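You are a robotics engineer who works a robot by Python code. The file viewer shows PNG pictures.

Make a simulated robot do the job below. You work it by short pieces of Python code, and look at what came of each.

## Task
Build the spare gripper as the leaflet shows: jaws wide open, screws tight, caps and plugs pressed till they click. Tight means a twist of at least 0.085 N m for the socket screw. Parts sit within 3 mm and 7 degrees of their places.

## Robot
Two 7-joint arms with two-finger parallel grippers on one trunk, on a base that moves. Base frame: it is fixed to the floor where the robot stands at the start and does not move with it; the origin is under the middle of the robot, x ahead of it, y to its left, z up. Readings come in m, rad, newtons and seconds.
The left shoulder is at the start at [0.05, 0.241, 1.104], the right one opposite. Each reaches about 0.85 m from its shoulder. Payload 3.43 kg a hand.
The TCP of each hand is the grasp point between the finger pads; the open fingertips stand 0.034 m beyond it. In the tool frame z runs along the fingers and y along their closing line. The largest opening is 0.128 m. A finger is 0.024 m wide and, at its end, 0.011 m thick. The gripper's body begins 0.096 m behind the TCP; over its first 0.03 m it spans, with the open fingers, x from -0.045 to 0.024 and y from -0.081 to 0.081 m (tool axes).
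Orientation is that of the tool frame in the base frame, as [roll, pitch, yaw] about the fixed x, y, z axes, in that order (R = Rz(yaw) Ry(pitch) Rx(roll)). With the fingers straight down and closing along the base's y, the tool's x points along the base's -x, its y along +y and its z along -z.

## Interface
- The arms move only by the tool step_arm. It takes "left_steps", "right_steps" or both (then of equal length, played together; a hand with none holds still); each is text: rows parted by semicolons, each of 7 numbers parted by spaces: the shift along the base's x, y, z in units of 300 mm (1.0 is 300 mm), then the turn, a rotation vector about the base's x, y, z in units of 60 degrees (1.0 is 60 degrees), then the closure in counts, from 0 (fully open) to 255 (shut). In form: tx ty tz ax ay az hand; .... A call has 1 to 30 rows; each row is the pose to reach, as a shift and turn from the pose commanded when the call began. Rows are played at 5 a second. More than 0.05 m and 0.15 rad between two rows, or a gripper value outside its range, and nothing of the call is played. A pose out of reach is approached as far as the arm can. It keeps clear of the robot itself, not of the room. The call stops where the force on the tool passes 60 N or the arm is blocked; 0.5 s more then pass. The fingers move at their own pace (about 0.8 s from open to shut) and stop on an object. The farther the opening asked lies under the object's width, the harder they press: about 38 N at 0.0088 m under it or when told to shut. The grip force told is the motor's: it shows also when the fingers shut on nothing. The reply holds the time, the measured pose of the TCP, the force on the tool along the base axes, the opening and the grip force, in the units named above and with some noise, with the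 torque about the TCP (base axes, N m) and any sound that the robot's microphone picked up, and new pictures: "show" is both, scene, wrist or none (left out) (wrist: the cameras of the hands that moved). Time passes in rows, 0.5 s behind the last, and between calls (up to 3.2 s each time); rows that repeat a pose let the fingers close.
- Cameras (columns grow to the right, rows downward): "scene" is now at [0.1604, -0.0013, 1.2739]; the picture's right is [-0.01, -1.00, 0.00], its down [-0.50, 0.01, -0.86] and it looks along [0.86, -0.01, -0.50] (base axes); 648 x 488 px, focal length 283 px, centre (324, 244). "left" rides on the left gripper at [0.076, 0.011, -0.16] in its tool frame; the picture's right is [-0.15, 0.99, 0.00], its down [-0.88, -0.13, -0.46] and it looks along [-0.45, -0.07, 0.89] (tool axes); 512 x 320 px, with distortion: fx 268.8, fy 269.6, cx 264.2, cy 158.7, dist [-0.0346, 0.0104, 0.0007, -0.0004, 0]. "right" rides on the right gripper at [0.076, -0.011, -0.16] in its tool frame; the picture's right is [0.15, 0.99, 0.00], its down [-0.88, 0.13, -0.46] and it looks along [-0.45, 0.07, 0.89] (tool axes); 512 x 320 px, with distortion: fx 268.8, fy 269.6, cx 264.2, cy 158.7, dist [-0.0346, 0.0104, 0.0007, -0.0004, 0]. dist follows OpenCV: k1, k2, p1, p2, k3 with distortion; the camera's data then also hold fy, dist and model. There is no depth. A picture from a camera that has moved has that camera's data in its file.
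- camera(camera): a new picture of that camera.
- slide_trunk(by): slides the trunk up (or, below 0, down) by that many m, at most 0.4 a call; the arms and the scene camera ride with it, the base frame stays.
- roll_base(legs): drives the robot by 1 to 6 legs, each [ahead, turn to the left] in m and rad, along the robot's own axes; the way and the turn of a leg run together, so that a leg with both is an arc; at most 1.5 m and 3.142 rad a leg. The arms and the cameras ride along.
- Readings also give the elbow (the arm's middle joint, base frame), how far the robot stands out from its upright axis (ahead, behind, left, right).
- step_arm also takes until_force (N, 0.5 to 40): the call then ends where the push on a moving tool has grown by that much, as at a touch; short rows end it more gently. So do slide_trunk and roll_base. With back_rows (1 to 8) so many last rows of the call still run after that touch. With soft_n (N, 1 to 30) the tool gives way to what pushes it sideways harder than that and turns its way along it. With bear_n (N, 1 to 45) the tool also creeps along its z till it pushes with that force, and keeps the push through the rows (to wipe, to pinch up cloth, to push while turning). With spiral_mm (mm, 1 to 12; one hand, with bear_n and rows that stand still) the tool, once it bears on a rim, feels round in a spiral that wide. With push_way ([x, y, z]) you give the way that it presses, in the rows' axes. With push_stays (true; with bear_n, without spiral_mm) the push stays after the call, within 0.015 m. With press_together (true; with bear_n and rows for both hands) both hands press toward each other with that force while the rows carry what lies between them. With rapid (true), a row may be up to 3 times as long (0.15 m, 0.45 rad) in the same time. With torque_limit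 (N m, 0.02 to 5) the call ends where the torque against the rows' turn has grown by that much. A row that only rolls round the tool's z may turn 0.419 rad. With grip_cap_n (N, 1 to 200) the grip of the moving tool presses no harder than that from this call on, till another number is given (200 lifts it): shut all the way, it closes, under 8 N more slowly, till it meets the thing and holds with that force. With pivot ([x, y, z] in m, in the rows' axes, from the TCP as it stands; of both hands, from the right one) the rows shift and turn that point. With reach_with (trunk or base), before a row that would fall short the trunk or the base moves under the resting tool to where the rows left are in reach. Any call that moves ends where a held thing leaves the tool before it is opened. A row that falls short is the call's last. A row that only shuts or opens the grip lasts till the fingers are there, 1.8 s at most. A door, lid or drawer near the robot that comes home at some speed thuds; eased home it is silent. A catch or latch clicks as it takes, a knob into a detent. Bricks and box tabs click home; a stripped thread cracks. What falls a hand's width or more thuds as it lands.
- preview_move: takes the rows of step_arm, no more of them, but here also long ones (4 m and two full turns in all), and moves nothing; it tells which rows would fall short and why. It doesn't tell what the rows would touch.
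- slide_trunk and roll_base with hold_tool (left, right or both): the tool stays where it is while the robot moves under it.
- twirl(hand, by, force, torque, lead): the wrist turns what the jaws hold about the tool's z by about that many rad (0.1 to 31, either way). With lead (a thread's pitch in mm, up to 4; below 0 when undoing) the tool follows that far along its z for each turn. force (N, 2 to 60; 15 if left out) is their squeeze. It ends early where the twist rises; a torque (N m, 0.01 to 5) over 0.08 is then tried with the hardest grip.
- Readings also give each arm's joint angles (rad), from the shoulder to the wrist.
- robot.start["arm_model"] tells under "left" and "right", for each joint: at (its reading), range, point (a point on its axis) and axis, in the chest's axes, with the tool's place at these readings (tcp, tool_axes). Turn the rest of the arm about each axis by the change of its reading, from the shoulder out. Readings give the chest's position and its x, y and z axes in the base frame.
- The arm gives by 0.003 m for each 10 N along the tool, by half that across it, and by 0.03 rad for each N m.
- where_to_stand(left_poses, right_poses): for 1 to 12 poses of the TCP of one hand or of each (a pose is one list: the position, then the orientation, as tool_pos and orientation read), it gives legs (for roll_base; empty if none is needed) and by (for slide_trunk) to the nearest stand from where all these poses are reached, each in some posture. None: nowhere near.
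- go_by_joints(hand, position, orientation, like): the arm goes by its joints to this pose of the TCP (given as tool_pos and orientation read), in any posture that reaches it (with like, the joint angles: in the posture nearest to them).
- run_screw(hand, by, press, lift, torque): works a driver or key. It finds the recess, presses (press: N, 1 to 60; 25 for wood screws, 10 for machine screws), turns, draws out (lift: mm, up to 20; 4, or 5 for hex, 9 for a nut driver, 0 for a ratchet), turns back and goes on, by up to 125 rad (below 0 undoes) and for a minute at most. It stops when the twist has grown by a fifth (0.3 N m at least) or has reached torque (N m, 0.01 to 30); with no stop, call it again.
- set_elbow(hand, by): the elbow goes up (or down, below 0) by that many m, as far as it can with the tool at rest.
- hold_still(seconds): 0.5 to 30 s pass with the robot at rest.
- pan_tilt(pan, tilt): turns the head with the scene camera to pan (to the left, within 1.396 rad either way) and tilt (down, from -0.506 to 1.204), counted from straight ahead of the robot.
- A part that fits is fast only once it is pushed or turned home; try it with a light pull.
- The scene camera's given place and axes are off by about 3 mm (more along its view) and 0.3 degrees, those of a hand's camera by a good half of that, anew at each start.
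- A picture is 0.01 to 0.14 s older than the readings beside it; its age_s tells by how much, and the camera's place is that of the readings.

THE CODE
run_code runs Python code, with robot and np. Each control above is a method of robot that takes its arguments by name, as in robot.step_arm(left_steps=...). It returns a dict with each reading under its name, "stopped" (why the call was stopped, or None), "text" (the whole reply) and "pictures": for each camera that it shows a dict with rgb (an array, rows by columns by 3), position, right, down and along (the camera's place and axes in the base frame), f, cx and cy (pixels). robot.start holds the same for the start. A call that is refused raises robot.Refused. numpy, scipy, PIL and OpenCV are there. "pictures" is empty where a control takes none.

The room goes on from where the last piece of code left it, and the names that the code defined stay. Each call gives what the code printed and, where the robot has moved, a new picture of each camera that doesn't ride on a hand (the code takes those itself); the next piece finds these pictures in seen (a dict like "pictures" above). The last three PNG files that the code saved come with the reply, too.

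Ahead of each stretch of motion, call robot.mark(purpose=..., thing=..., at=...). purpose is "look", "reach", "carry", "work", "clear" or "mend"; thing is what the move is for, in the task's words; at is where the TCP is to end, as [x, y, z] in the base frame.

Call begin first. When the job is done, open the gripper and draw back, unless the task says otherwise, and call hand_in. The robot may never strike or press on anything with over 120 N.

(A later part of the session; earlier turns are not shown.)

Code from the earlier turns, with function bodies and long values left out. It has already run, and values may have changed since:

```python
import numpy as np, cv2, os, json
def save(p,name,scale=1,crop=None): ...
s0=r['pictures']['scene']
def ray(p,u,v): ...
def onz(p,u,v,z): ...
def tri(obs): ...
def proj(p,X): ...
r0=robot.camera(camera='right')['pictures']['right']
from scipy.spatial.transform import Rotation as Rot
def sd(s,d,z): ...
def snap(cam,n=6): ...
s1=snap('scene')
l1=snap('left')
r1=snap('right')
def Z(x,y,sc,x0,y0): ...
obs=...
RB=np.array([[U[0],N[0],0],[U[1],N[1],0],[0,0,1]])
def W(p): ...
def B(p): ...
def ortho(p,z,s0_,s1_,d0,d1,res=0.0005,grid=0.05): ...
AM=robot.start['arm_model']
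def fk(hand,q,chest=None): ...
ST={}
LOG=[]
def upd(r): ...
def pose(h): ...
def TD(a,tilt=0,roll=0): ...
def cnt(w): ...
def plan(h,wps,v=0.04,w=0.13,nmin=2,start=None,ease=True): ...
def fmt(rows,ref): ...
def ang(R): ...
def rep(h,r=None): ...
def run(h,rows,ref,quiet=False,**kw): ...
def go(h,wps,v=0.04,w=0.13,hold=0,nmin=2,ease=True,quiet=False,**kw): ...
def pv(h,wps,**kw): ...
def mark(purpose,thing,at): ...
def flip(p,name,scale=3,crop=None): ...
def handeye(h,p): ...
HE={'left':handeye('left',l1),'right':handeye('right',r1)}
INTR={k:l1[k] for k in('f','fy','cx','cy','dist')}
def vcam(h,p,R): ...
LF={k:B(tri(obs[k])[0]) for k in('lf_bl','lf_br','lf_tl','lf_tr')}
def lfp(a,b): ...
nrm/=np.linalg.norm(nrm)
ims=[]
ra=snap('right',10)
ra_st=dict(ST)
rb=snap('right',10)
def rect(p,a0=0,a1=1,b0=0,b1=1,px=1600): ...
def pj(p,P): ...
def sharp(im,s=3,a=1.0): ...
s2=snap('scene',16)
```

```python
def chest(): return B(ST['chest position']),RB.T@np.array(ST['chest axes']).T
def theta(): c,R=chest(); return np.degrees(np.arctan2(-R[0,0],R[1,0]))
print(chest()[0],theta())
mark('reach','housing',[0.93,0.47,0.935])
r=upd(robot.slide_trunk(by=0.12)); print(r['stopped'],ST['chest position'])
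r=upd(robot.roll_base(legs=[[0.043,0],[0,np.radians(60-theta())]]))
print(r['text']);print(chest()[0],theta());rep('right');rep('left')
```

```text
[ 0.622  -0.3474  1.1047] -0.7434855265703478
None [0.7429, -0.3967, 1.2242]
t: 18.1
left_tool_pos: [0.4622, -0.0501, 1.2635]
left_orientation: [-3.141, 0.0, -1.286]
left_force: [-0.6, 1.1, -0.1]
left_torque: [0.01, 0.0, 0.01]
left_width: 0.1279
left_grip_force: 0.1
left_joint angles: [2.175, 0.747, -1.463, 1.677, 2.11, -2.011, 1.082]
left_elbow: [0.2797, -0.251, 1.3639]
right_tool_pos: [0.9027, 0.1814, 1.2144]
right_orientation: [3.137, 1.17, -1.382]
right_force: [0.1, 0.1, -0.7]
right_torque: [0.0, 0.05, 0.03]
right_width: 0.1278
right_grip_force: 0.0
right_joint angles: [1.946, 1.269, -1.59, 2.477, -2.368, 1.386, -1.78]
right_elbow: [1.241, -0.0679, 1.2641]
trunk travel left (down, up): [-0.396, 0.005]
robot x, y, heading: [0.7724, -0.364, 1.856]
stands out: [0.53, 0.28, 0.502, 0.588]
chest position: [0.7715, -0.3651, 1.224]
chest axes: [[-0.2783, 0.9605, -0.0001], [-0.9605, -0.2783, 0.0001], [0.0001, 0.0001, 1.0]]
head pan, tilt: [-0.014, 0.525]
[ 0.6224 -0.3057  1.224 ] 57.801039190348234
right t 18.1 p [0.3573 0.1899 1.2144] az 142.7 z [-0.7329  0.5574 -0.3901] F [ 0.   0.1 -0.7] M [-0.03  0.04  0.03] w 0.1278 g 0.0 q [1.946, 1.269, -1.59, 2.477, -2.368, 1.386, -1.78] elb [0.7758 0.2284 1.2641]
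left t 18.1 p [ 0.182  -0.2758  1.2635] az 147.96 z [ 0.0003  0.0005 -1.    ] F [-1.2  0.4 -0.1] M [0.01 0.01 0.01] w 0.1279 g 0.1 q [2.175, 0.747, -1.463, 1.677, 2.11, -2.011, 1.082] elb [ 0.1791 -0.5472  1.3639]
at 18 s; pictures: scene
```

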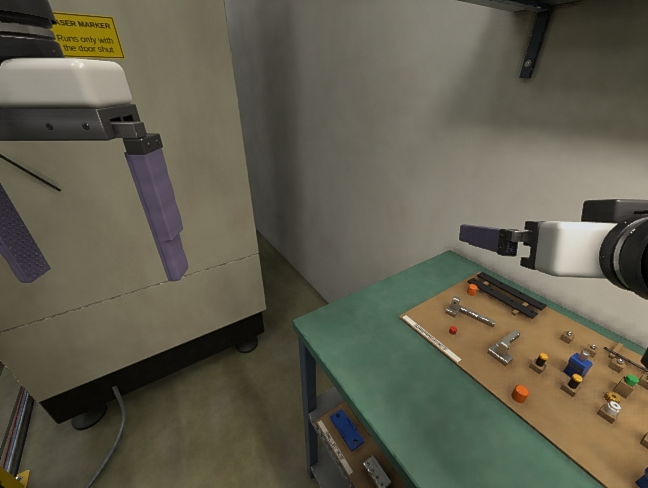

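```python
from scipy.optimize import least_squares
def ik(h,p,R,q0=None,ch=None,elbz=None,wq=0.02):
    ch=ch or chest();q0=np.array(ST[h+'_joint angles'] if q0 is None else q0,float);rg=np.array(AM[h]['range'])
    def f(q):
        P,T,pts=fk(h,q,ch);e=[(P-p)*10,Rot.from_matrix(T@R.T).as_rotvec()*3,wq*(q-q0)]
        if elbz is not None: e.append([(pts[3][2]-elbz)*1.0])
        return np.concatenate(e)
    s=least_squares(f,np.clip(q0,rg[:,0]+1e-3,rg[:,1]-1e-3),bounds=(rg[:,0],rg[:,1]))
    P,T,pts=fk(h,s.x,ch);return s.x,np.linalg.norm(P-p),pts
LFP=np.array([lfp(a,b) for a in np.linspace(0,1,40) for b in np.linspace(0,1,25)])
def clear(pts):
    out=[]
    for a,b in((pts[1],pts[3]),(pts[3],pts[5])):
        S=np.linspace(a,b,20);out.append(np.linalg.norm(S[:,None]-LFP[None],axis=2).min())
    return np.round(out,3)
q=None
for p,R in [([0.50,0.36,1.09],TD(75,15)),([0.80,0.46,1.04],TD(5,18)),([0.93,0.475,0.933],TD(0,18))]:
    for ez in (None,1.2,1.28,1.35):
        qq,e,pts=ik('right',np.array(p),R,q,elbz=ez);print(p,ez,qq,round(e,4),pts[3],clear(pts))
        if ez is None: qn=qq
    q=qn
s3=seen['scene']
print('marker feet',B(onz(s3,245,349,0)),B(onz(s3,87,420,0)),'corner',B(onz(s3,263,312,0.15)),B(onz(s3,40,400,0.15)))
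print('bracket',B(tri([(s3,526,77),(s1,72,18)])[0]),B(tri([(s0,285,46),(s1,441,18)])[0]))
print('red button',tri([(s0,356,115),(s2,566,156)]),B(tri([(s0,356,115),(s2,566,156)])[0]))
```

```text
[0.5, 0.36, 1.09] None [ 1.8414  1.2572 -1.6135  1.6286 -1.7417  1.7934 -1.549 ] 0.0 [0.7688 0.2284 1.2537] [0.147 0.147]
[0.5, 0.36, 1.09] 1.2 [ 1.3307  1.2064 -0.959   1.6286 -1.9225  1.9681 -1.598 ] 0.0 [0.7541 0.2318 1.2051] [0.106 0.106]
[0.5, 0.36, 1.09] 1.28 [ 2.0964  1.2403 -1.9358  1.6285 -1.6621  1.7093 -1.5377] 0.0 [0.772  0.2245 1.2771] [0.169 0.169]
[0.5, 0.36, 1.09] 1.35 [ 2.5411  1.0966 -2.5656  1.6281 -1.4509  1.4798 -1.541 ] 0.0001 [0.7689 0.2071 1.3392] [0.233 0.225]
[0.8, 0.46, 1.04] None [ 1.8018  1.6145 -1.6449  1.171  -1.9314  1.8467 -1.1579] 0.0 [0.8686 0.1914 1.2239] [0.134 0.114]
[0.8, 0.46, 1.04] 1.2 [ 2.1712  1.6196 -1.9867  1.1722 -1.9602  1.8635 -1.1645] 0.0001 [0.868  0.1916 1.219 ] [0.13  0.111]
[0.8, 0.46, 1.04] 1.28 [ 0.2786  1.7425 -0.3964  1.1731 -1.6563  1.6703 -1.1167] 0.0002 [0.8676 0.1875 1.2725] [0.176 0.146]
[0.8, 0.46, 1.04] 1.35 [-0.1212  2.0081 -0.4591  1.172  -1.2124  1.3778 -1.1571] 0.0001 [0.8327 0.1833 1.344 ] [0.243 0.179]
[0.93, 0.475, 0.933] None [ 1.675   1.6722 -1.9428  0.8379 -1.7103  1.4237 -1.3569] 0.0 [0.8841 0.1812 1.2153] [0.133 0.071]
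[0.93, 0.475, 0.933] 1.2 [ 2.0001  1.6919 -2.1726  0.8386 -1.8022  1.465  -1.3644] 0.0001 [0.8859 0.1794 1.2048] [0.127 0.064]
[0.93, 0.475, 0.933] 1.28 [ 0.2084  1.7136 -0.8651  0.8439 -1.3297  1.2514 -1.3631] 0.0005 [0.8677 0.1901 1.255 ] [0.16  0.094]
[0.93, 0.475, 0.933] 1.35 [-0.5805  1.9204 -0.7126  0.8504 -0.6447  1.0177 -1.5279] 0.001 [0.812  0.2095 1.2941] [0.188 0.116]
marker feet [-0.735   0.0118  0.    ] [-0.7464 -0.7559  0.    ] corner [-0.8129  0.1759  0.15  ] [-0.8352 -0.8805  0.15  ]
bracket [0.0742 0.6471 1.3979] [0.921  0.64   1.3978]
red button (array([ 1.6821, -0.1797,  1.1259]), [0.0025434923077617597, 0.0025434923077614522]) [1.1797 0.4379 1.1259]
at 18 s; pictures: none, as the robot has not moved
```

```python
mark('reach','housing',[0.93,0.475,0.933])
r=upd(robot.pan_tilt(pan=-1.05,tilt=0.62))
s4=snap('scene')
go('right',[([0.36,0.37,1.09],TD(100,22))])
b1=snap('right');b1s=dict(ST)
go('right',[([0.53,0.42,1.06],TD(70,15))])
b2=snap('right');b2s=dict(ST)
flip(b1,'a.png',3);flip(b2,'b.png',3);save(s4,'c.png',2)
```

```text
right t 22.4 p [0.3601 0.369  1.0912] az 99.74 z [-0.0609  0.3631 -0.9298] F [ 0.7 -0.7  0.2] M [-0.02 -0.03 -0.04] w 0.1278 g 0.0 q [1.796, 0.929, -1.644, 1.377, -1.822, 1.588, -1.881] elb [0.6672 0.2278 1.2683]
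   >> right joints allow a turn about the tool's z of: [4.887, -1.047]
right t 24.1 p [0.5323 0.4208 1.0598] az 70.42 z [ 0.0878  0.2539 -0.9632] F [ 0.3  0.4 -0.7] M [-0.01  0.02  0.02] w 0.1278 g 0.1 q [1.765, 1.29, -1.628, 1.456, -1.805, 1.684, -1.655] elb [0.7778 0.2264 1.246 ]
   >> right joints allow a turn about the tool's z of: [4.538, -1.222]
at 24 s; pictures: scene, a.png, b.png, c.png
```

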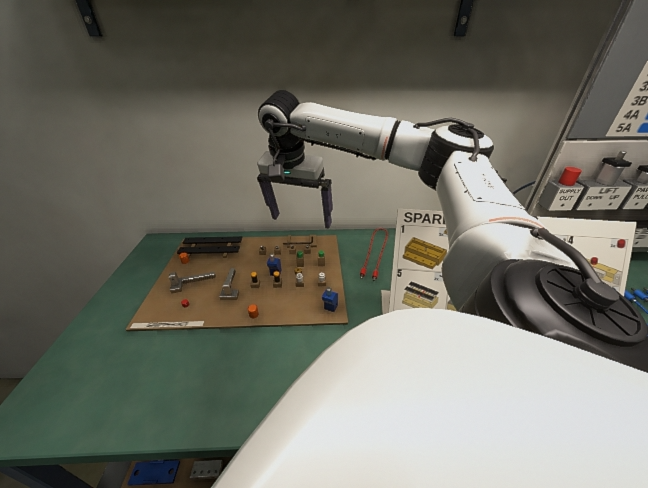

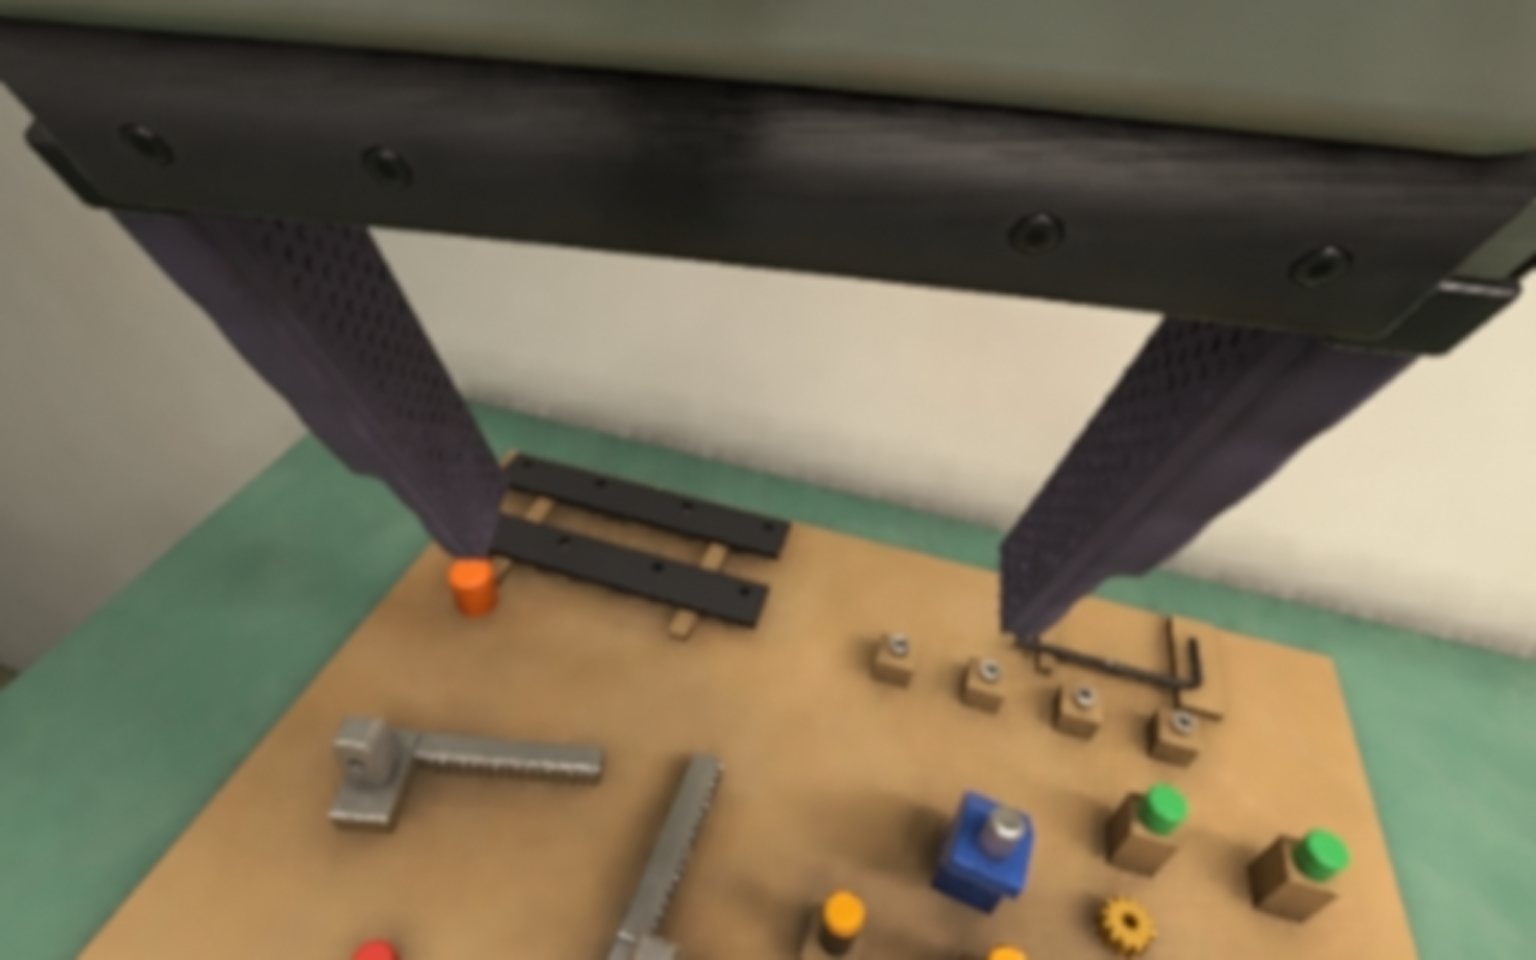

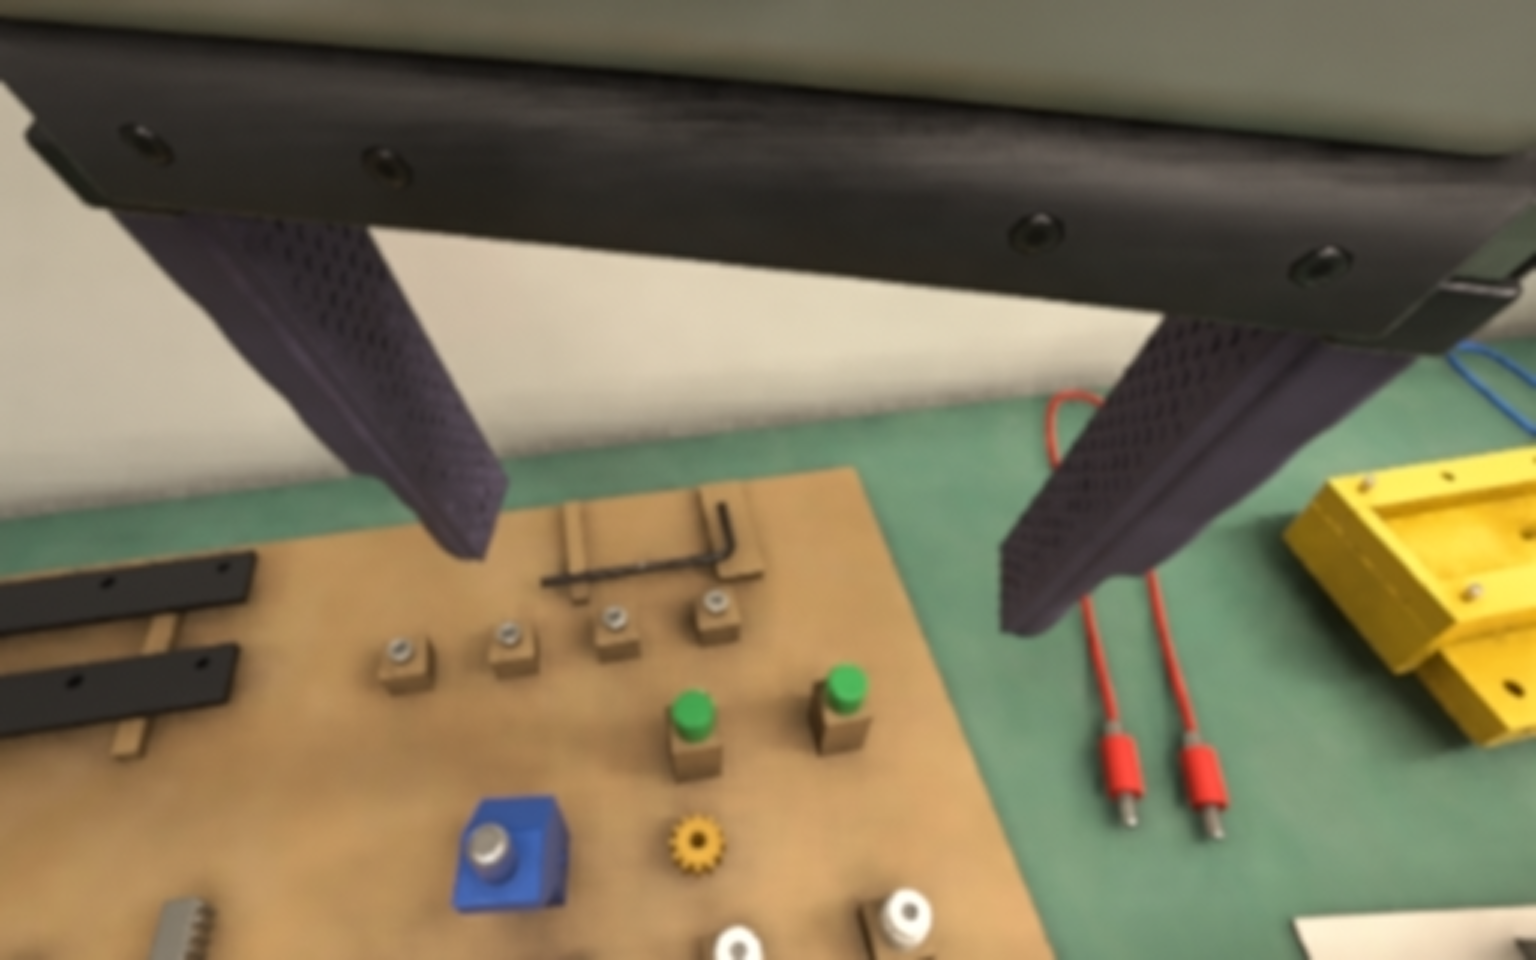

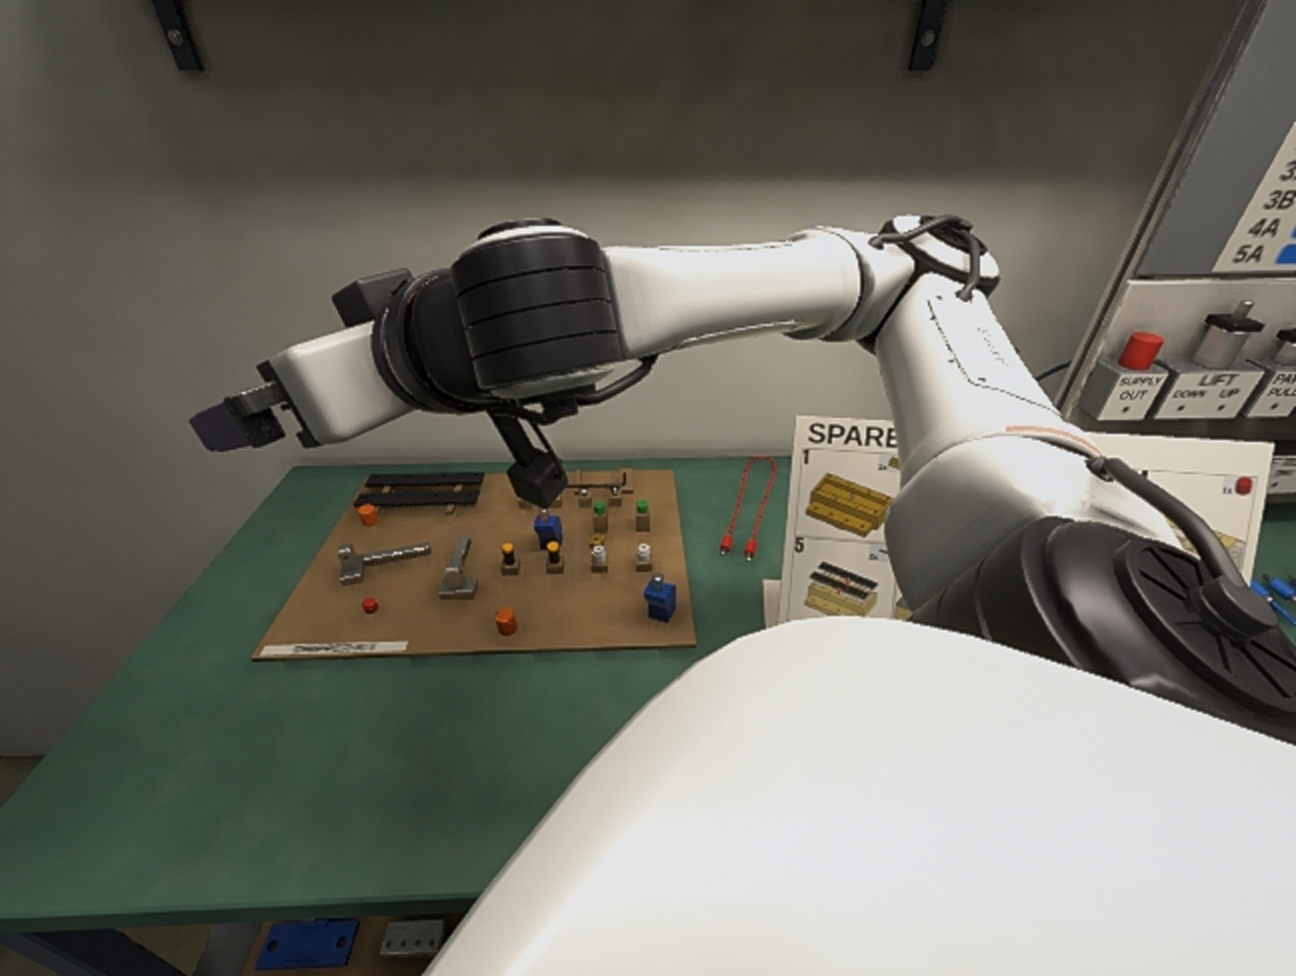

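```python
def armclear(h):
    P,T,pts=fk(h,ST[h+'_joint angles'],chest());return clear(pts),pts[3],pts[5]
go('right',[([0.70,0.47,1.055],TD(30,15)),([0.86,0.475,1.04],TD(0,15))])
h1=snap('right');h1s=dict(ST)
print(armclear('right'))
flip(h1,'a.png',3)
```

```text
right t 26.9 p [0.8568 0.4746 1.0384] az -0.14 z [ 0.2551 -0.0031 -0.9669] F [ 0.2 -0.4 -0.1] M [ 0.01 -0.   -0.02] w 0.1278 g 0.1 q [1.716, 1.635, -1.518, 0.965, -1.941, 1.808, -1.288] elb [0.8747 0.1891 1.2212]
   >> right joints allow a turn about the tool's z of: [4.189, -1.571]
(array([0.134, 0.111]), array([0.8739, 0.1891, 1.2217]), array([0.7967, 0.4762, 1.2662]))
at 27 s; pictures: scene, a.png
```

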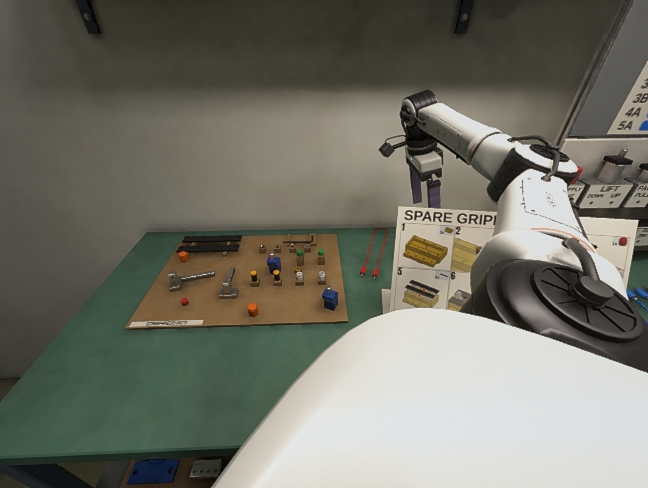

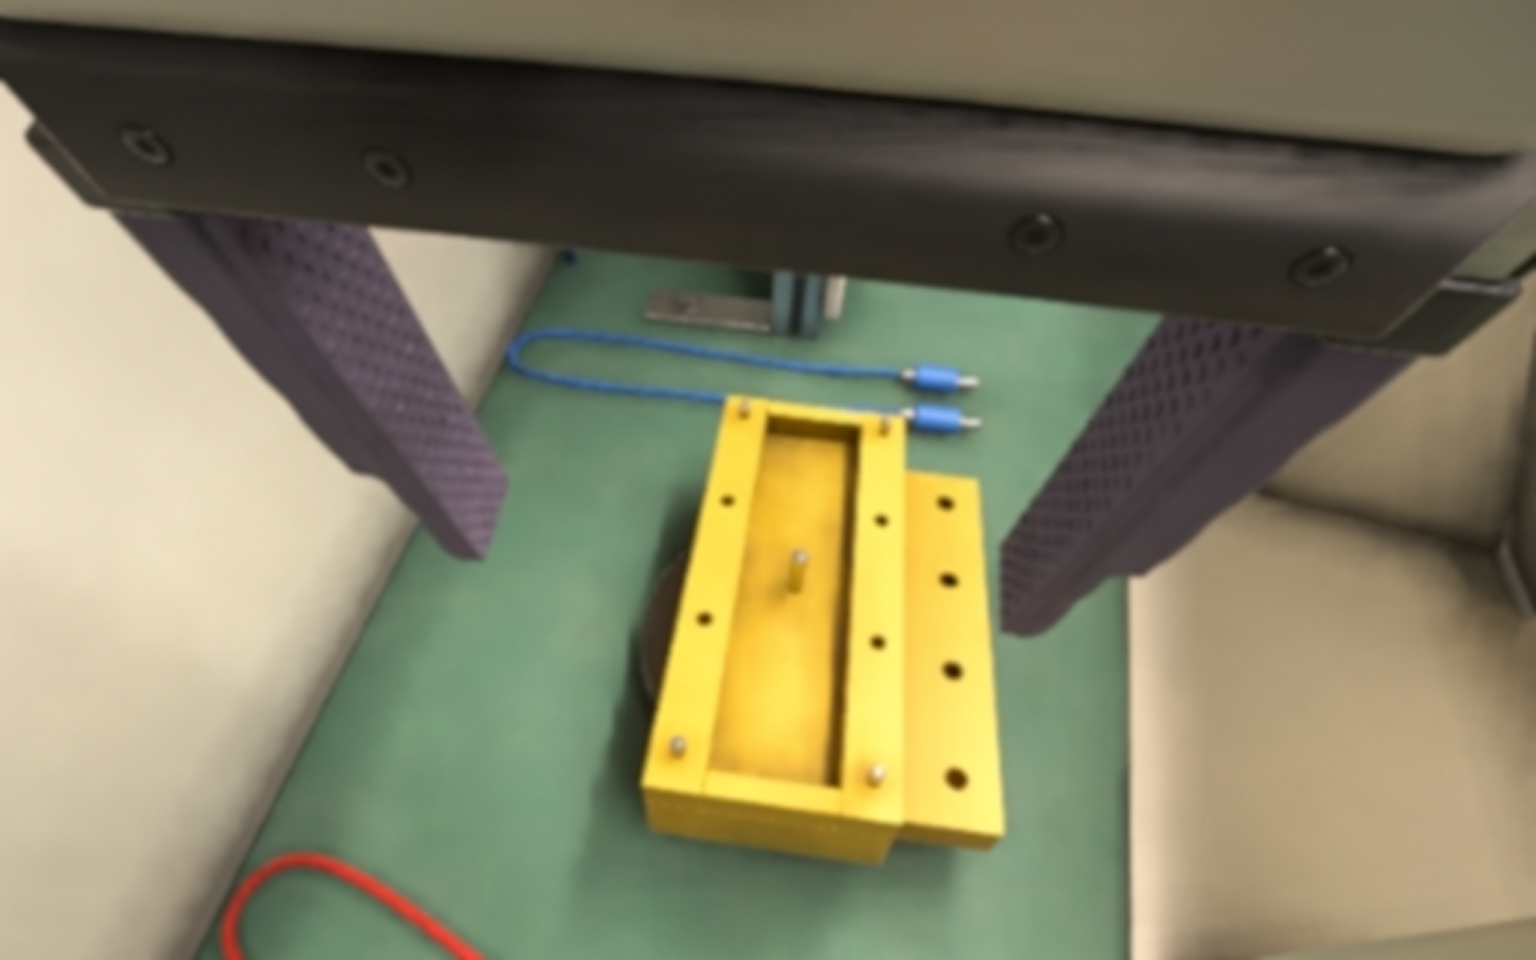

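```python
def F(x,y,sc=3,crop=(0,0,512,320)):
    # pixel in a flipped, scaled picture -> raw pixel
    return (crop[2]-1-((x+.5)/sc-.5),crop[3]-1-((y+.5)/sc-.5))
for n,a,b in [('dowel bl',(1369,484),(678,745)),('dowel fl',(1473,592),(877,774)),('hole bl',(1448,476),(705,619)),('ledge1',(1514,688),(956,778)),('top bl',(1333,479),(643,785)),('top fl',(1457,622),(903,822)),('bot bl',(1284,538),(652,830)),('bot fl',(1401,674),(882,864)),('ledge bot fl',(1487,745),(993,850))]:
    X,e=tri([(b2,*F(*a)),(h1,*F(*b))]);print(n,B(X),np.round(e,4))
def bz(p,uv,z): return B(onz(p,*uv,z))
for n,uv in [('h bl',(705,619)),('h br',(728,500)),('h fl',(878,642)),('h fr',(881,520)),('c bl',(643,785)),('c fl',(903,822)),('c br',(728,396)),('c fr',(906,416)),('i bl',(709,769)),('i fl',(843,788)),('i br',(767,416)),('i fr',(862,426))]:
    print(n,bz(h1,F(*uv),0.918))
```

```text
dowel bl [0.8456 0.4892 0.9321] [0.0006 0.0006]
dowel fl [0.8453 0.4275 0.9329] [0.001 0.001]
hole bl [0.8941 0.4892 0.9286] [0.0009 0.0009]
ledge1 [0.8603 0.3959 0.9046] [0.0008 0.0008]
top bl [0.8328 0.497  0.9299] [0.0001 0.0001]
top fl [0.8339 0.4185 0.9273] [0.0013 0.0013]
bot bl [0.8339 0.4969 0.8855] [0.0003 0.0003]
bot fl [0.834  0.4173 0.888 ] [0.0002 0.0002]
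ledge bot fl [0.8428 0.3805 0.8911] [0.0006 0.0006]
h bl [0.9013 0.4896 0.918 ]
h br [0.9598 0.4899 0.918 ]
h fl [0.9019 0.4256 0.918 ]
h fr [0.96  0.426 0.918]
c bl [0.8371 0.4987 0.918 ]
c fl [0.8382 0.4157 0.918 ]
c br [1.0232 0.4996 0.918 ]
c fr [1.0247 0.416  0.918 ]
i bl [0.8456 0.4787 0.918 ]
i fl [0.8461 0.4351 0.918 ]
i br [1.013  0.4799 0.918 ]
i fr [1.0143 0.4361 0.918 ]
at 27 s; pictures: none, as the robot has not moved
```

```python
hs=np.array([bz(h1,F(*uv),0.929) for uv in [(705,619),(728,500),(878,642),(881,520)]]);print(hs,hs.mean(0))
hc=hs.mean(0)
go('right',[([hc[0],hc[1],0.985],TD(0.3),cnt(0.10))])
h2=snap('right');h2s=dict(ST);print(armclear('right'))
flip(h2,'a.png',3)
```

```text
[[0.8945 0.4885 0.929 ]
 [0.9505 0.4888 0.929 ]
 [0.8951 0.4272 0.929 ]
 [0.9507 0.4276 0.929 ]] [0.9227 0.458  0.929 ]
right t 28.0 p [0.9248 0.458  0.9849] az 0.18 z [-0.      0.0036 -1.    ] F [ 0.  -0.4 -0.1] M [-0.04 -0.    0.02] w 0.1 g 0.0 q [1.71, 1.808, -1.63, 0.836, -1.646, 1.602, -1.538] elb [0.9184 0.1569 1.2137]
   >> right joints allow a turn about the tool's z of: [4.538, -1.396]
(array([0.146, 0.092]), array([0.916 , 0.1568, 1.2124]), array([0.9249, 0.4572, 1.2213]))
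at 28 s; pictures: scene, a.png
```

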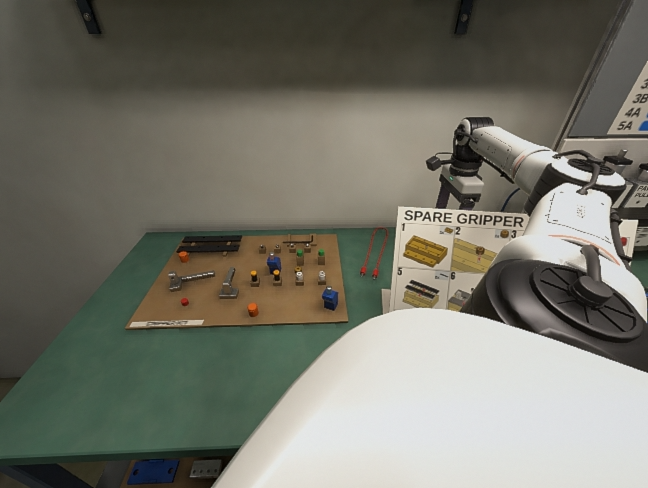

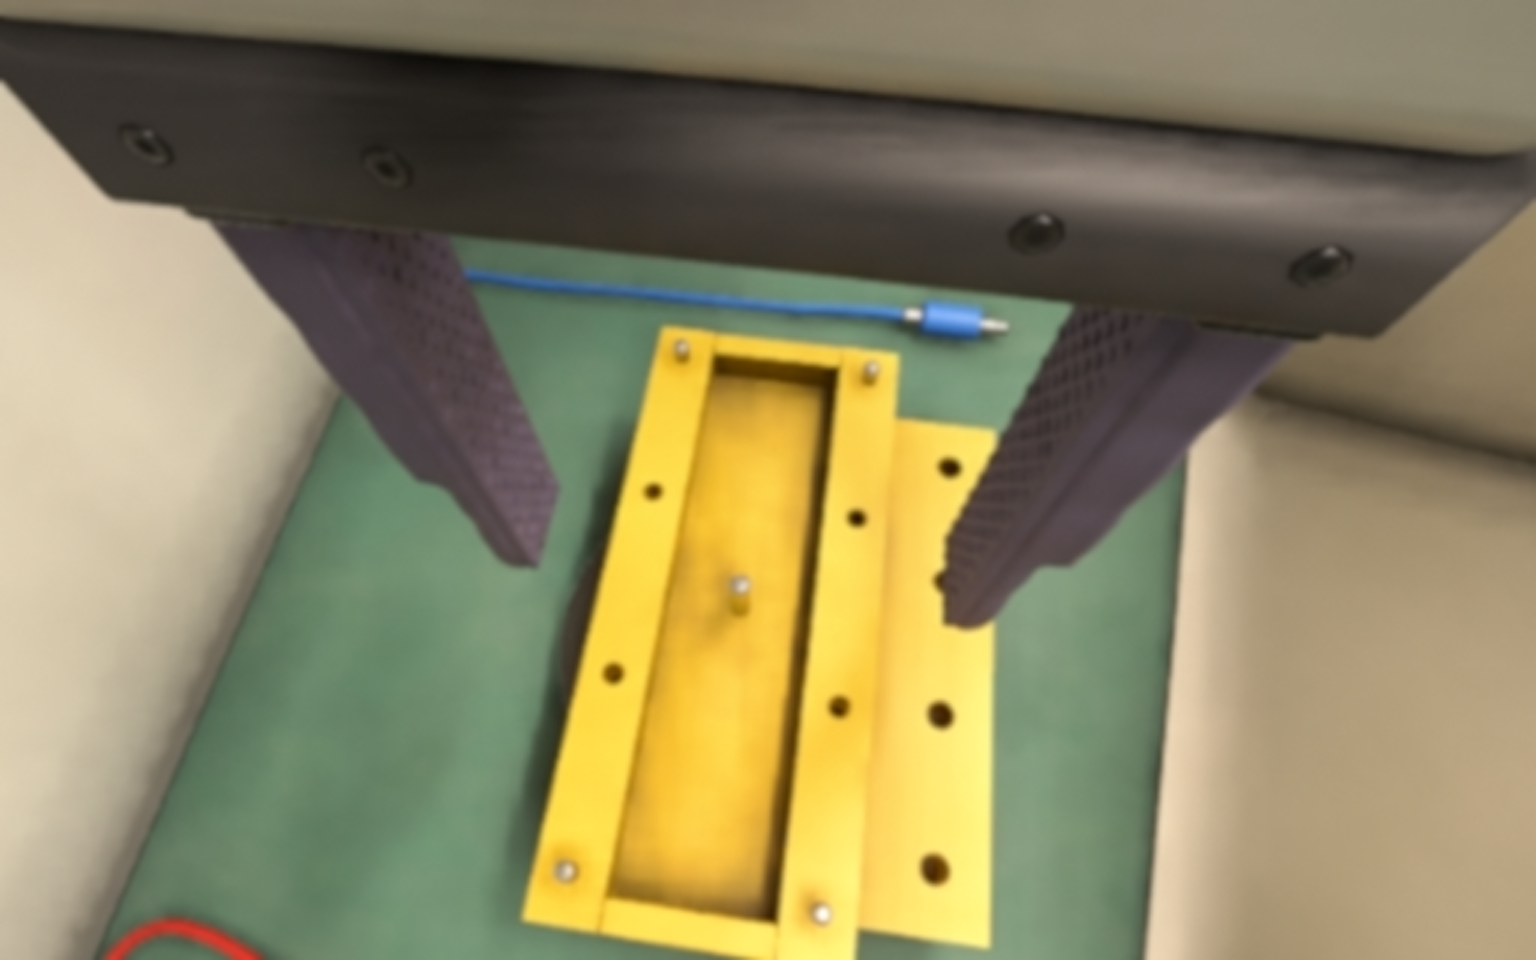

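```python
def he_from(st,p,h):
    tp=B(st[h+'_tool_pos']);tR=RB.T@Rot.from_euler('xyz',st[h+'_orientation']).as_matrix()
    C=B(p['position']);Rc=RB.T@np.c_[p['right'],p['down'],p['along']]
    ch=(B(st['chest position']),RB.T@np.array(st['chest axes']).T)
    P,T,_=fk(h,st[h+'_joint angles'],ch)
    return tR.T@(C-tp),Rot.from_matrix(tR.T@Rc).as_euler('zyx',degrees=True),T.T@(C-P),Rot.from_matrix(T.T@Rc).as_euler('zyx',degrees=True)
SAM=[(robot.start,r0),(ra_st,ra),(b1s,b1),(b2s,b2),(h1s,h1),(h2s,h2)]
for st,p in SAM: print(*he_from(st,p,'right'))
def blob(p,uv,r=5,dark=True,ch=None):
    im=p['rgb'].astype(float);g=im.mean(2) if ch is None else ch(im)
    u,v=uv
    for _ in range(4):
        yy,xx=np.mgrid[0:g.shape[0],0:g.shape[1]];d=np.hypot(xx-u,yy-v);ring=(d>r)&(d<r+1.5);m=d<=r
        A=np.c_[np.ones(ring.sum()),xx[ring]-u,yy[ring]-v];c=np.linalg.lstsq(A,g[ring],rcond=None)[0]
        w=(c[0]+c[1]*(xx[m]-u)+c[2]*(yy[m]-v)-g[m])*(1 if dark else -1);w=np.clip(w-0.25*w.max(),0,None)
        u,v=(w*xx[m]).sum()/w.sum(),(w*yy[m]).sum()/w.sum()
    return u,v
for n,a,b in [('h bl',(705,619),(613,673)),('h br',(728,500),(653,491)),('h fl',(878,642),(839,707)),('h fr',(881,520),(857,518)),('l1',(956,778),(935,869)),('l2',(953,670),(940,715)),('l4',(945,503),(949,467))]:
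    X,e=tri([(h1,*blob(h1,F(*a),5)),(h2,*blob(h2,F(*b),6))]);print(n,B(X),np.round(e,4))
for n,a,b in [('axle',(800,557),(740,584)),('d bl',(678,745),(566,871)),('d fl',(877,774),(821,913)),('d br',(744,408),(682,346)),('d fr',(885,422),(871,368)),('ibr',(767,416),(715,354)),('ifr',(862,426),(838,368)),('ibl',(709,769),(609,897)),('floor br',(768,433),(715,373)),('cbl',(643,785),(523,919)),('cbr',(728,396),(662,326)),('cfr',(906,416),(899,353))]:
    X,e=tri([(h1,*F(*a)),(h2,*F(*b))]);print(n,B(X),np.round(e,4))
```

```text
[ 0.0773 -0.0098 -0.1599] [ 80.4679 -26.7343  -4.3798] [ 0.0773 -0.0102 -0.1595] [ 80.5141 -26.7332  -4.4408]
[ 0.0759 -0.0103 -0.1578] [ 80.4757 -26.8864  -4.3734] [ 0.0766 -0.0099 -0.1587] [ 80.4199 -26.7993  -4.3777]
[ 0.076  -0.0106 -0.1598] [ 80.4545 -26.9127  -4.4252] [ 0.0751 -0.0121 -0.1598] [ 80.5063 -26.7855  -4.1706]
[ 0.076  -0.0097 -0.1584] [ 80.7117 -26.7496  -4.2361] [ 0.0734 -0.012  -0.1592] [ 80.5636 -26.7541  -4.2976]
[ 0.0756 -0.0118 -0.1607] [ 80.5224 -26.8013  -4.4109] [ 0.0755 -0.0127 -0.161 ] [ 80.4996 -26.8567  -4.4216]
[ 0.076  -0.012  -0.1608] [ 80.6176 -26.7706  -4.2048] [ 0.076  -0.0119 -0.1604] [ 80.6709 -26.7766  -4.1881]
h bl [0.897  0.489  0.9249] [0.0003 0.0003]
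h br [0.9535 0.4892 0.9249] [0.0003 0.0003]
h fl [0.897  0.4268 0.9258] [0.0002 0.0002]
h fr [0.9532 0.4269 0.9258] [0.0002 0.0002]
l1 [0.862  0.3943 0.9015] [0.0001 0.0001]
l2 [0.9043 0.3944 0.9014] [0.0001 0.0001]
l4 [0.9876 0.3951 0.9029] [0.0003 0.0003]
axle [0.9255 0.4577 0.9313] [0. 0.]
d bl [0.8469 0.4888 0.9299] [0.0002 0.0002]
d fl [0.8471 0.4264 0.9304] [0.0001 0.0001]
d br [1.0074 0.49   0.9263] [0.0002 0.0002]
d fr [1.0034 0.4274 0.9323] [0.0004 0.0004]
ibr [1.0095 0.4794 0.9211] [0.0003 0.0003]
ifr [1.0069 0.437  0.925 ] [0.0002 0.0002]
ibl [0.8428 0.4781 0.9248] [0.0003 0.0003]
floor br [1.0067 0.4786 0.9136] [0.0003 0.0003]
cbl [0.8348 0.4977 0.9243] [0.0001 0.0001]
cbr [1.0159 0.4986 0.9246] [0.0002 0.0002]
cfr [1.014  0.4178 0.9278] [0.0001 0.0001]
at 28 s; pictures: none, as the robot has not moved
```

```python
def nomHE(h):
    sg=-1 if h=='right' else 1
    a=np.arctan2(0.011,0.076)
    Rc=Rot.from_euler('zyx',[80.55,-26.80,-4.31],degrees=True).as_matrix()
    if h=='left':
        M=np.diag([1,-1,1]);Rc=M@Rc@np.diag([-1,1,1])
    return np.array([0.076,sg*0.011,-0.16]),Rc
HE={h:nomHE(h) for h in('left','right')};print(HE)
def campose(h,p):
    t,Rc=HE[h];Rw=RB.T@np.c_[p['right'],p['down'],p['along']];u,s,vt=np.linalg.svd(Rw);R=u@vt@Rc.T
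    return B(p['position'])-R@t,R
def cpose(h): return campose(h,robot.camera(camera=h)['pictures'][h])
for (st,p),t in zip(SAM[2:],[(0.36,0.37,1.09),(0.53,0.42,1.06),(0.86,0.475,1.04),(0.9227,0.458,0.985)]): print(campose('right',p)[0],B(st['right_tool_pos']),t)
LC=[cpose('left')[0]]
rows,ref=plan('right',[([0.924,0.458,0.942],TD(0.3))],v=0.025,start=cpose('right'))
r=run('right',rows+[(rows[-1][0],rows[-1][1],255)]*1,ref);LC.append(cpose('left')[0])
print(cpose('right')[0],armclear('right'))
print(LC,[B(l['left_tool_pos']) for l in LOG[-5:]])
h3=snap('right');flip(h3,'a.png',2)
```

```text
{'left': (array([ 0.076,  0.011, -0.16 ]), array([[-0.1466, -0.8805, -0.4509],
       [ 0.9892, -0.1303, -0.0671],
       [ 0.0003, -0.4558,  0.8901]])), 'right': (array([ 0.076, -0.011, -0.16 ]), array([[ 0.1466, -0.8805, -0.4509],
       [ 0.9892,  0.1303,  0.0671],
       [-0.0003, -0.4558,  0.8901]]))}
[0.3593 0.3692 1.0913] [0.3601 0.369  1.0912] (0.36, 0.37, 1.09)
[0.5314 0.4215 1.0581] [0.5323 0.4208 1.0598] (0.53, 0.42, 1.06)
[0.857  0.4741 1.0392] [0.8568 0.4746 1.0384] (0.86, 0.475, 1.04)
[0.9247 0.4568 0.9857] [0.9248 0.458  0.9849] (0.9227, 0.458, 0.985)
right t 30.3 p [0.9236 0.458  0.9417] az 0.18 z [ 0.001   0.0026 -1.    ] F [-0.5 -4.7  0.3] M [ 0.06 -0.02  0.  ] w 0.0798 g 38.0 q [1.7, 1.789, -1.827, 0.812, -1.503, 1.456, -1.543] elb [0.9108 0.1632 1.2085]
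   >> right joints allow a turn about the tool's z of: [4.538, -1.396]
[0.9232 0.4593 0.9417] (array([0.142, 0.073]), array([0.9117, 0.1603, 1.2098]), array([0.9222, 0.459 , 1.1773]))
[array([ 0.1811, -0.276 ,  1.2657]), array([ 0.1812, -0.2761,  1.2657])] [array([ 0.1819, -0.2762,  1.2635]), array([ 0.1819, -0.2764,  1.2636]), array([ 0.1819, -0.276 ,  1.2639]), array([ 0.1822, -0.2768,  1.2633]), array([ 0.1823, -0.277 ,  1.2634])]
at 30 s; pictures: scene, a.png
```

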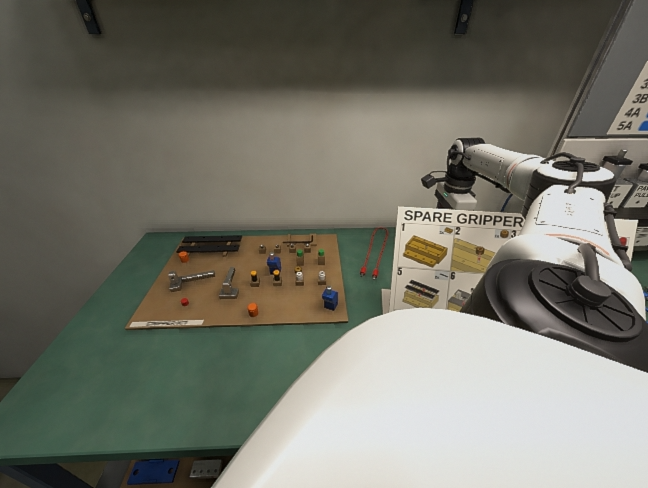

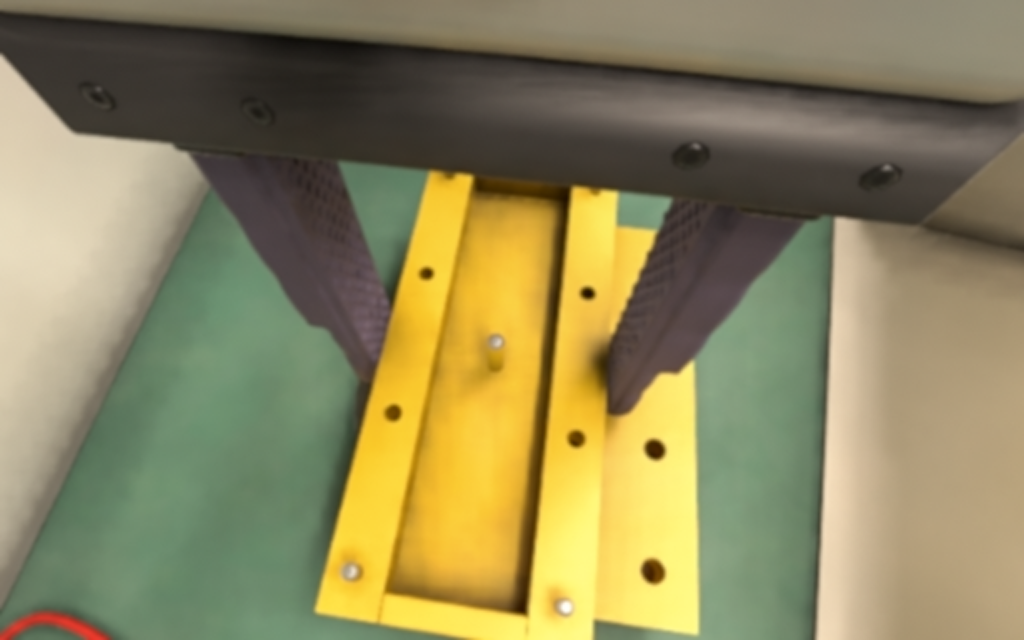

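```python
mark('carry','housing',[0.2,0.1,0.942])
p,R=pose('right')
r=go('right',[(p+[0,0,0.015],None)],v=0.005,until_force=30)
print(cpose('right')[0])
h4=snap('right');flip(h4,'a.png',2)
```

```text
right t 32.6 p [0.9233 0.46   0.9569] az 0.64 z [-0.003  -0.0026 -1.    ] F [ -0.   -0.1 -28.8] M [0.24 0.04 0.04] w 0.0798 g 38.3 q [1.761, 1.806, -1.773, 0.833, -1.592, 1.529, -1.541] elb [0.9152 0.158  1.2062]
   >> right joints allow a turn about the tool's z of: [4.538, -1.396]
[0.924  0.4591 0.9563]
at 33 s; pictures: scene, a.png
```

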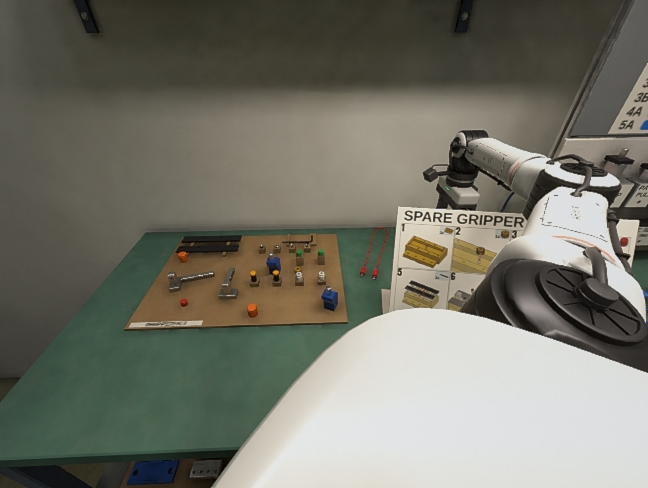

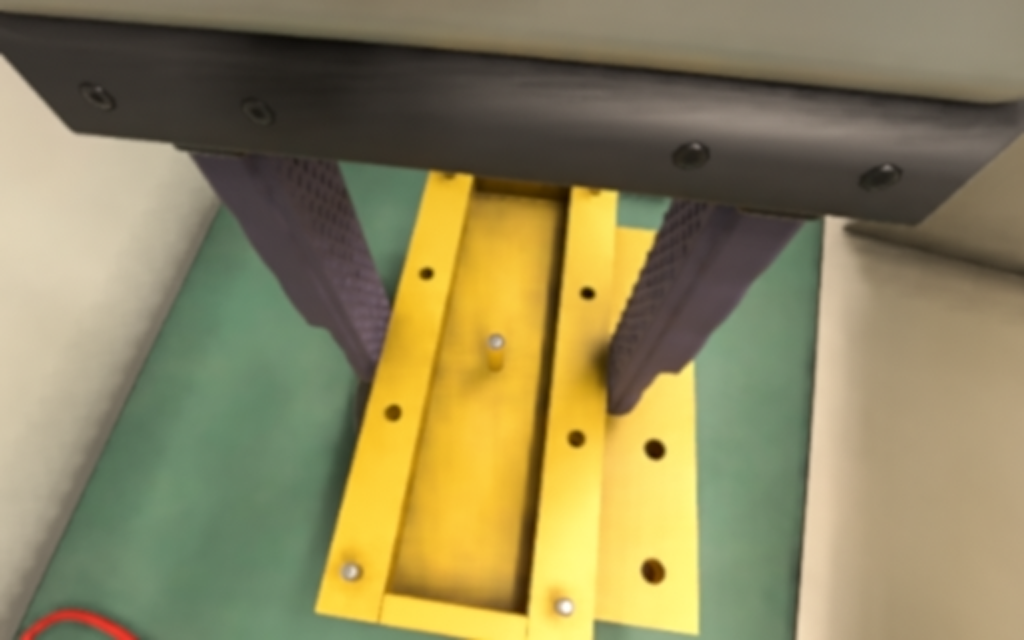

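```python
def T2(n,*o):
    X,e=tri(list(o));print(n,B(X),np.round(e,4));return B(X)
for n,a,b in [('scr1',(899,645),(400,650)),('scr2',(989,670),(509,634)),('scr3',(1085,696),(615,618)),('scr4',(1182,721),(716,601)),('grn1',(1166,803),(694,712)),('grn2',(1325,850),(847,686)),('pinion',(1130,920),(698,841)),('fingerpin',(1009,824),(488,843)),
 ('cov far hole r',(768,527),(223,567)),('cov far scr r',(688,505),(108,582)),('cov near hole r',(745,591),(202,663)),('cov near scr r',(658,567),(74,681)),('covfar fr',(781,554),(249,598)),('covfar br',(790,523),(256,552)),('covnear fr',(756,623),(229,696)),('covnear br',(768,587),(239,645)),
 ('key short end',(1193,640),(722,505)),('key bend',(1193,682),(729,552)),('board br',(1332,657),(853,467))]:
    T2(n,(b1,*F(*a)),(b2,*F(*b)))
print('key tip',bz(b2,F(544,581),0.877))
for n,uv in [('far l',(526,464)),('far sl',(601,484)),('near sl',(564,541))]: print(n,bz(b1,F(*uv),0.876))
```

```text
scr1 [0.4088 0.5052 0.8939] [0.0001 0.0001]
scr2 [0.4532 0.506  0.8929] [0.0002 0.0002]
scr3 [0.4983 0.5052 0.8942] [0.0002 0.0002]
scr4 [0.5429 0.5066 0.8937] [0.0003 0.0003]
grn1 [0.523  0.4458 0.9152] [0.0005 0.0005]
grn2 [0.5817 0.4449 0.9164] [0.0004 0.0004]
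pinion [0.5184 0.4093 0.886 ] [0.0003 0.0003]
fingerpin [0.4551 0.3997 0.9456] [0.0005 0.0005]
cov far hole r [0.3233 0.5686 0.8868] [0.0001 0.0001]
cov far scr r [0.2743 0.5683 0.8875] [0.0004 0.0004]
cov near hole r [0.3254 0.5177 0.887 ] [0.0002 0.0002]
cov near scr r [0.2761 0.5173 0.8874] [0. 0.]
covfar fr [0.3359 0.5525 0.8835] [0.0011 0.0011]
covfar br [0.3339 0.5795 0.8829] [0.0008 0.0008]
covnear fr [0.3361 0.504  0.8806] [0.0004 0.0004]
covnear br [0.3354 0.529  0.8812] [0.0008 0.0008]
key short end [0.5574 0.5689 0.8847] [0.0004 0.0004]
key bend [0.5553 0.5405 0.8837] [0.0009 0.0009]
board br [0.6332 0.5884 0.8789] [0.0005 0.0005]
key tip [0.4672 0.5427 0.877 ]
far l [0.1609 0.579  0.876 ]
far sl [0.2129 0.5789 0.876 ]
near sl [0.2142 0.5267 0.876 ]
at 33 s; pictures: none, as the robot has not moved
```

```python
w1=[([0.915,0.457,1.0],None),([0.83,0.455,1.04],None),([0.68,0.45,1.04],None),([0.57,0.37,1.04],None),([0.50,0.24,1.04],None)]
w2=[([0.40,0.135,1.02],None),([0.25,0.112,0.975],None),([0.145,0.11,0.955],TD(0.3))]
pv('right',w1+w2,v=0.03)
q=None
for p,_ in w1+w2:
    q,e,pts=ik('right',np.array(p),TD(0),q);print(p,q,round(e,4),pts[3],clear(pts))
```

```text
41 rows: every row is in reach
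[0.915, 0.457, 1.0] [ 1.7524  1.8182 -1.5842  0.8957 -1.7094  1.6663 -1.4908] 0.0 [0.9192 0.1575 1.2101] [0.144 0.096]
[0.83, 0.455, 1.04] [ 1.7809  1.7536 -1.506   1.087  -1.7362  1.7893 -1.2482] 0.0 [0.9044 0.1704 1.2142] [0.138 0.112]
[0.68, 0.45, 1.04] [ 1.7309  1.5367 -1.5466  1.2059 -1.6355  1.7429 -0.8984] 0.0 [0.8487 0.2063 1.2259] [0.128 0.117]
[0.57, 0.37, 1.04] [ 1.7122  1.4509 -1.5542  1.5379 -1.5627  1.728  -0.4742] 0.0 [0.8245 0.2171 1.2289] [0.127 0.125]
[0.5, 0.24, 1.04] [ 1.7116  1.3573 -1.5502  1.9339 -1.4896  1.7095  0.0205] 0.0 [0.7973 0.2264 1.2329] [0.128 0.128]
[0.4, 0.135, 1.02] [ 1.6616  0.983  -1.5686  1.9573 -1.4973  1.6265  0.4146] 0.0 [0.6821 0.2376 1.2378] [0.14 0.14]
[0.25, 0.112, 0.975] [ 1.5729  0.4982 -1.6088  1.3856 -1.5649  1.5373  0.3257] 0.0 [0.5405 0.1892 1.2209] [0.242 0.242]
[0.145, 0.11, 0.955] [ 1.5288  0.051  -1.6092  0.6121 -1.5653  1.5144  0.0002] 0.0001 [0.4447 0.0902 1.2077] [0.334 0.361]
at 33 s; pictures: scene
```

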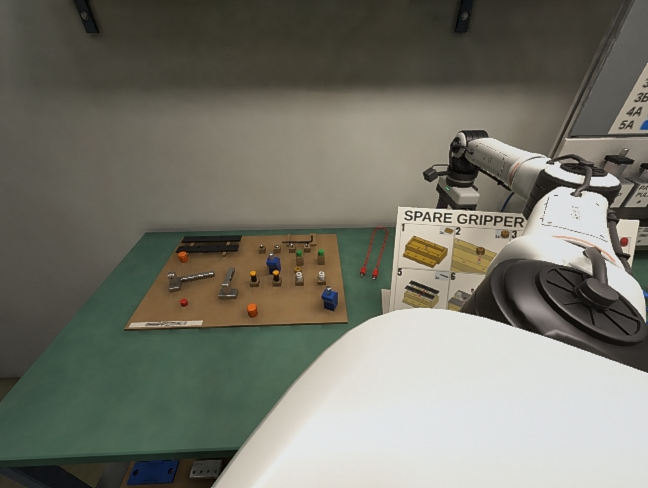

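```python
mark('carry','housing',[0.145,0.11,0.942])
r=go('right',w1,v=0.03)
h5=snap('right',2)
print(blob(h4,F(393,412,2),6),blob(h5,F(393,412,2),6),blob(h4,F(587,293,2),6),blob(h5,F(587,293,2),6))
if not r['stopped']:
    r=go('right',w2,v=0.03)
h6=snap('right');flip(h6,'a.png',2)
print(blob(h6,F(393,412,2),6),blob(h6,F(587,293,2),6),cpose('right')[0])
```

```text
right t 37.9 p [0.4997 0.2395 1.0423] az 0.41 z [ 0.007  -0.0035 -1.    ] F [  0.7  -1.2 -28.3] M [ 0.19  0.04 -0.03] w 0.0798 g 38.1 q [1.641, 1.354, -1.47, 1.932, -1.494, 1.731, 0.014] elb [0.7931 0.2242 1.2294]
   >> right joints allow a turn about the tool's z of: [2.967, -2.967]
(np.float64(314.7422709810592), np.float64(112.9921685466774)) (np.float64(314.9626715033079), np.float64(113.11697530576198)) (np.float64(217.59917772172057), np.float64(172.73192071075118)) (np.float64(217.63769601265022), np.float64(172.72109744134553))
right t 42.5 p [0.1456 0.1096 0.952 ] az 0.41 z [ 0.002  -0.0036 -1.    ] F [  0.6   0.1 -28.7] M [0.2  0.   0.01] w 0.0798 g 38.2 q [1.515, 0.07, -1.581, 0.644, -1.593, 1.517, 0.005] elb [0.4465 0.0963 1.2052]
   >> right joints allow a turn about the tool's z of: [2.967, -2.967]
(np.float64(314.9304380127519), np.float64(112.95438882560963)) (np.float64(217.59738817482113), np.float64(172.70556955024506)) [0.1447 0.1096 0.9527]
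at 43 s; pictures: scene, a.png
```

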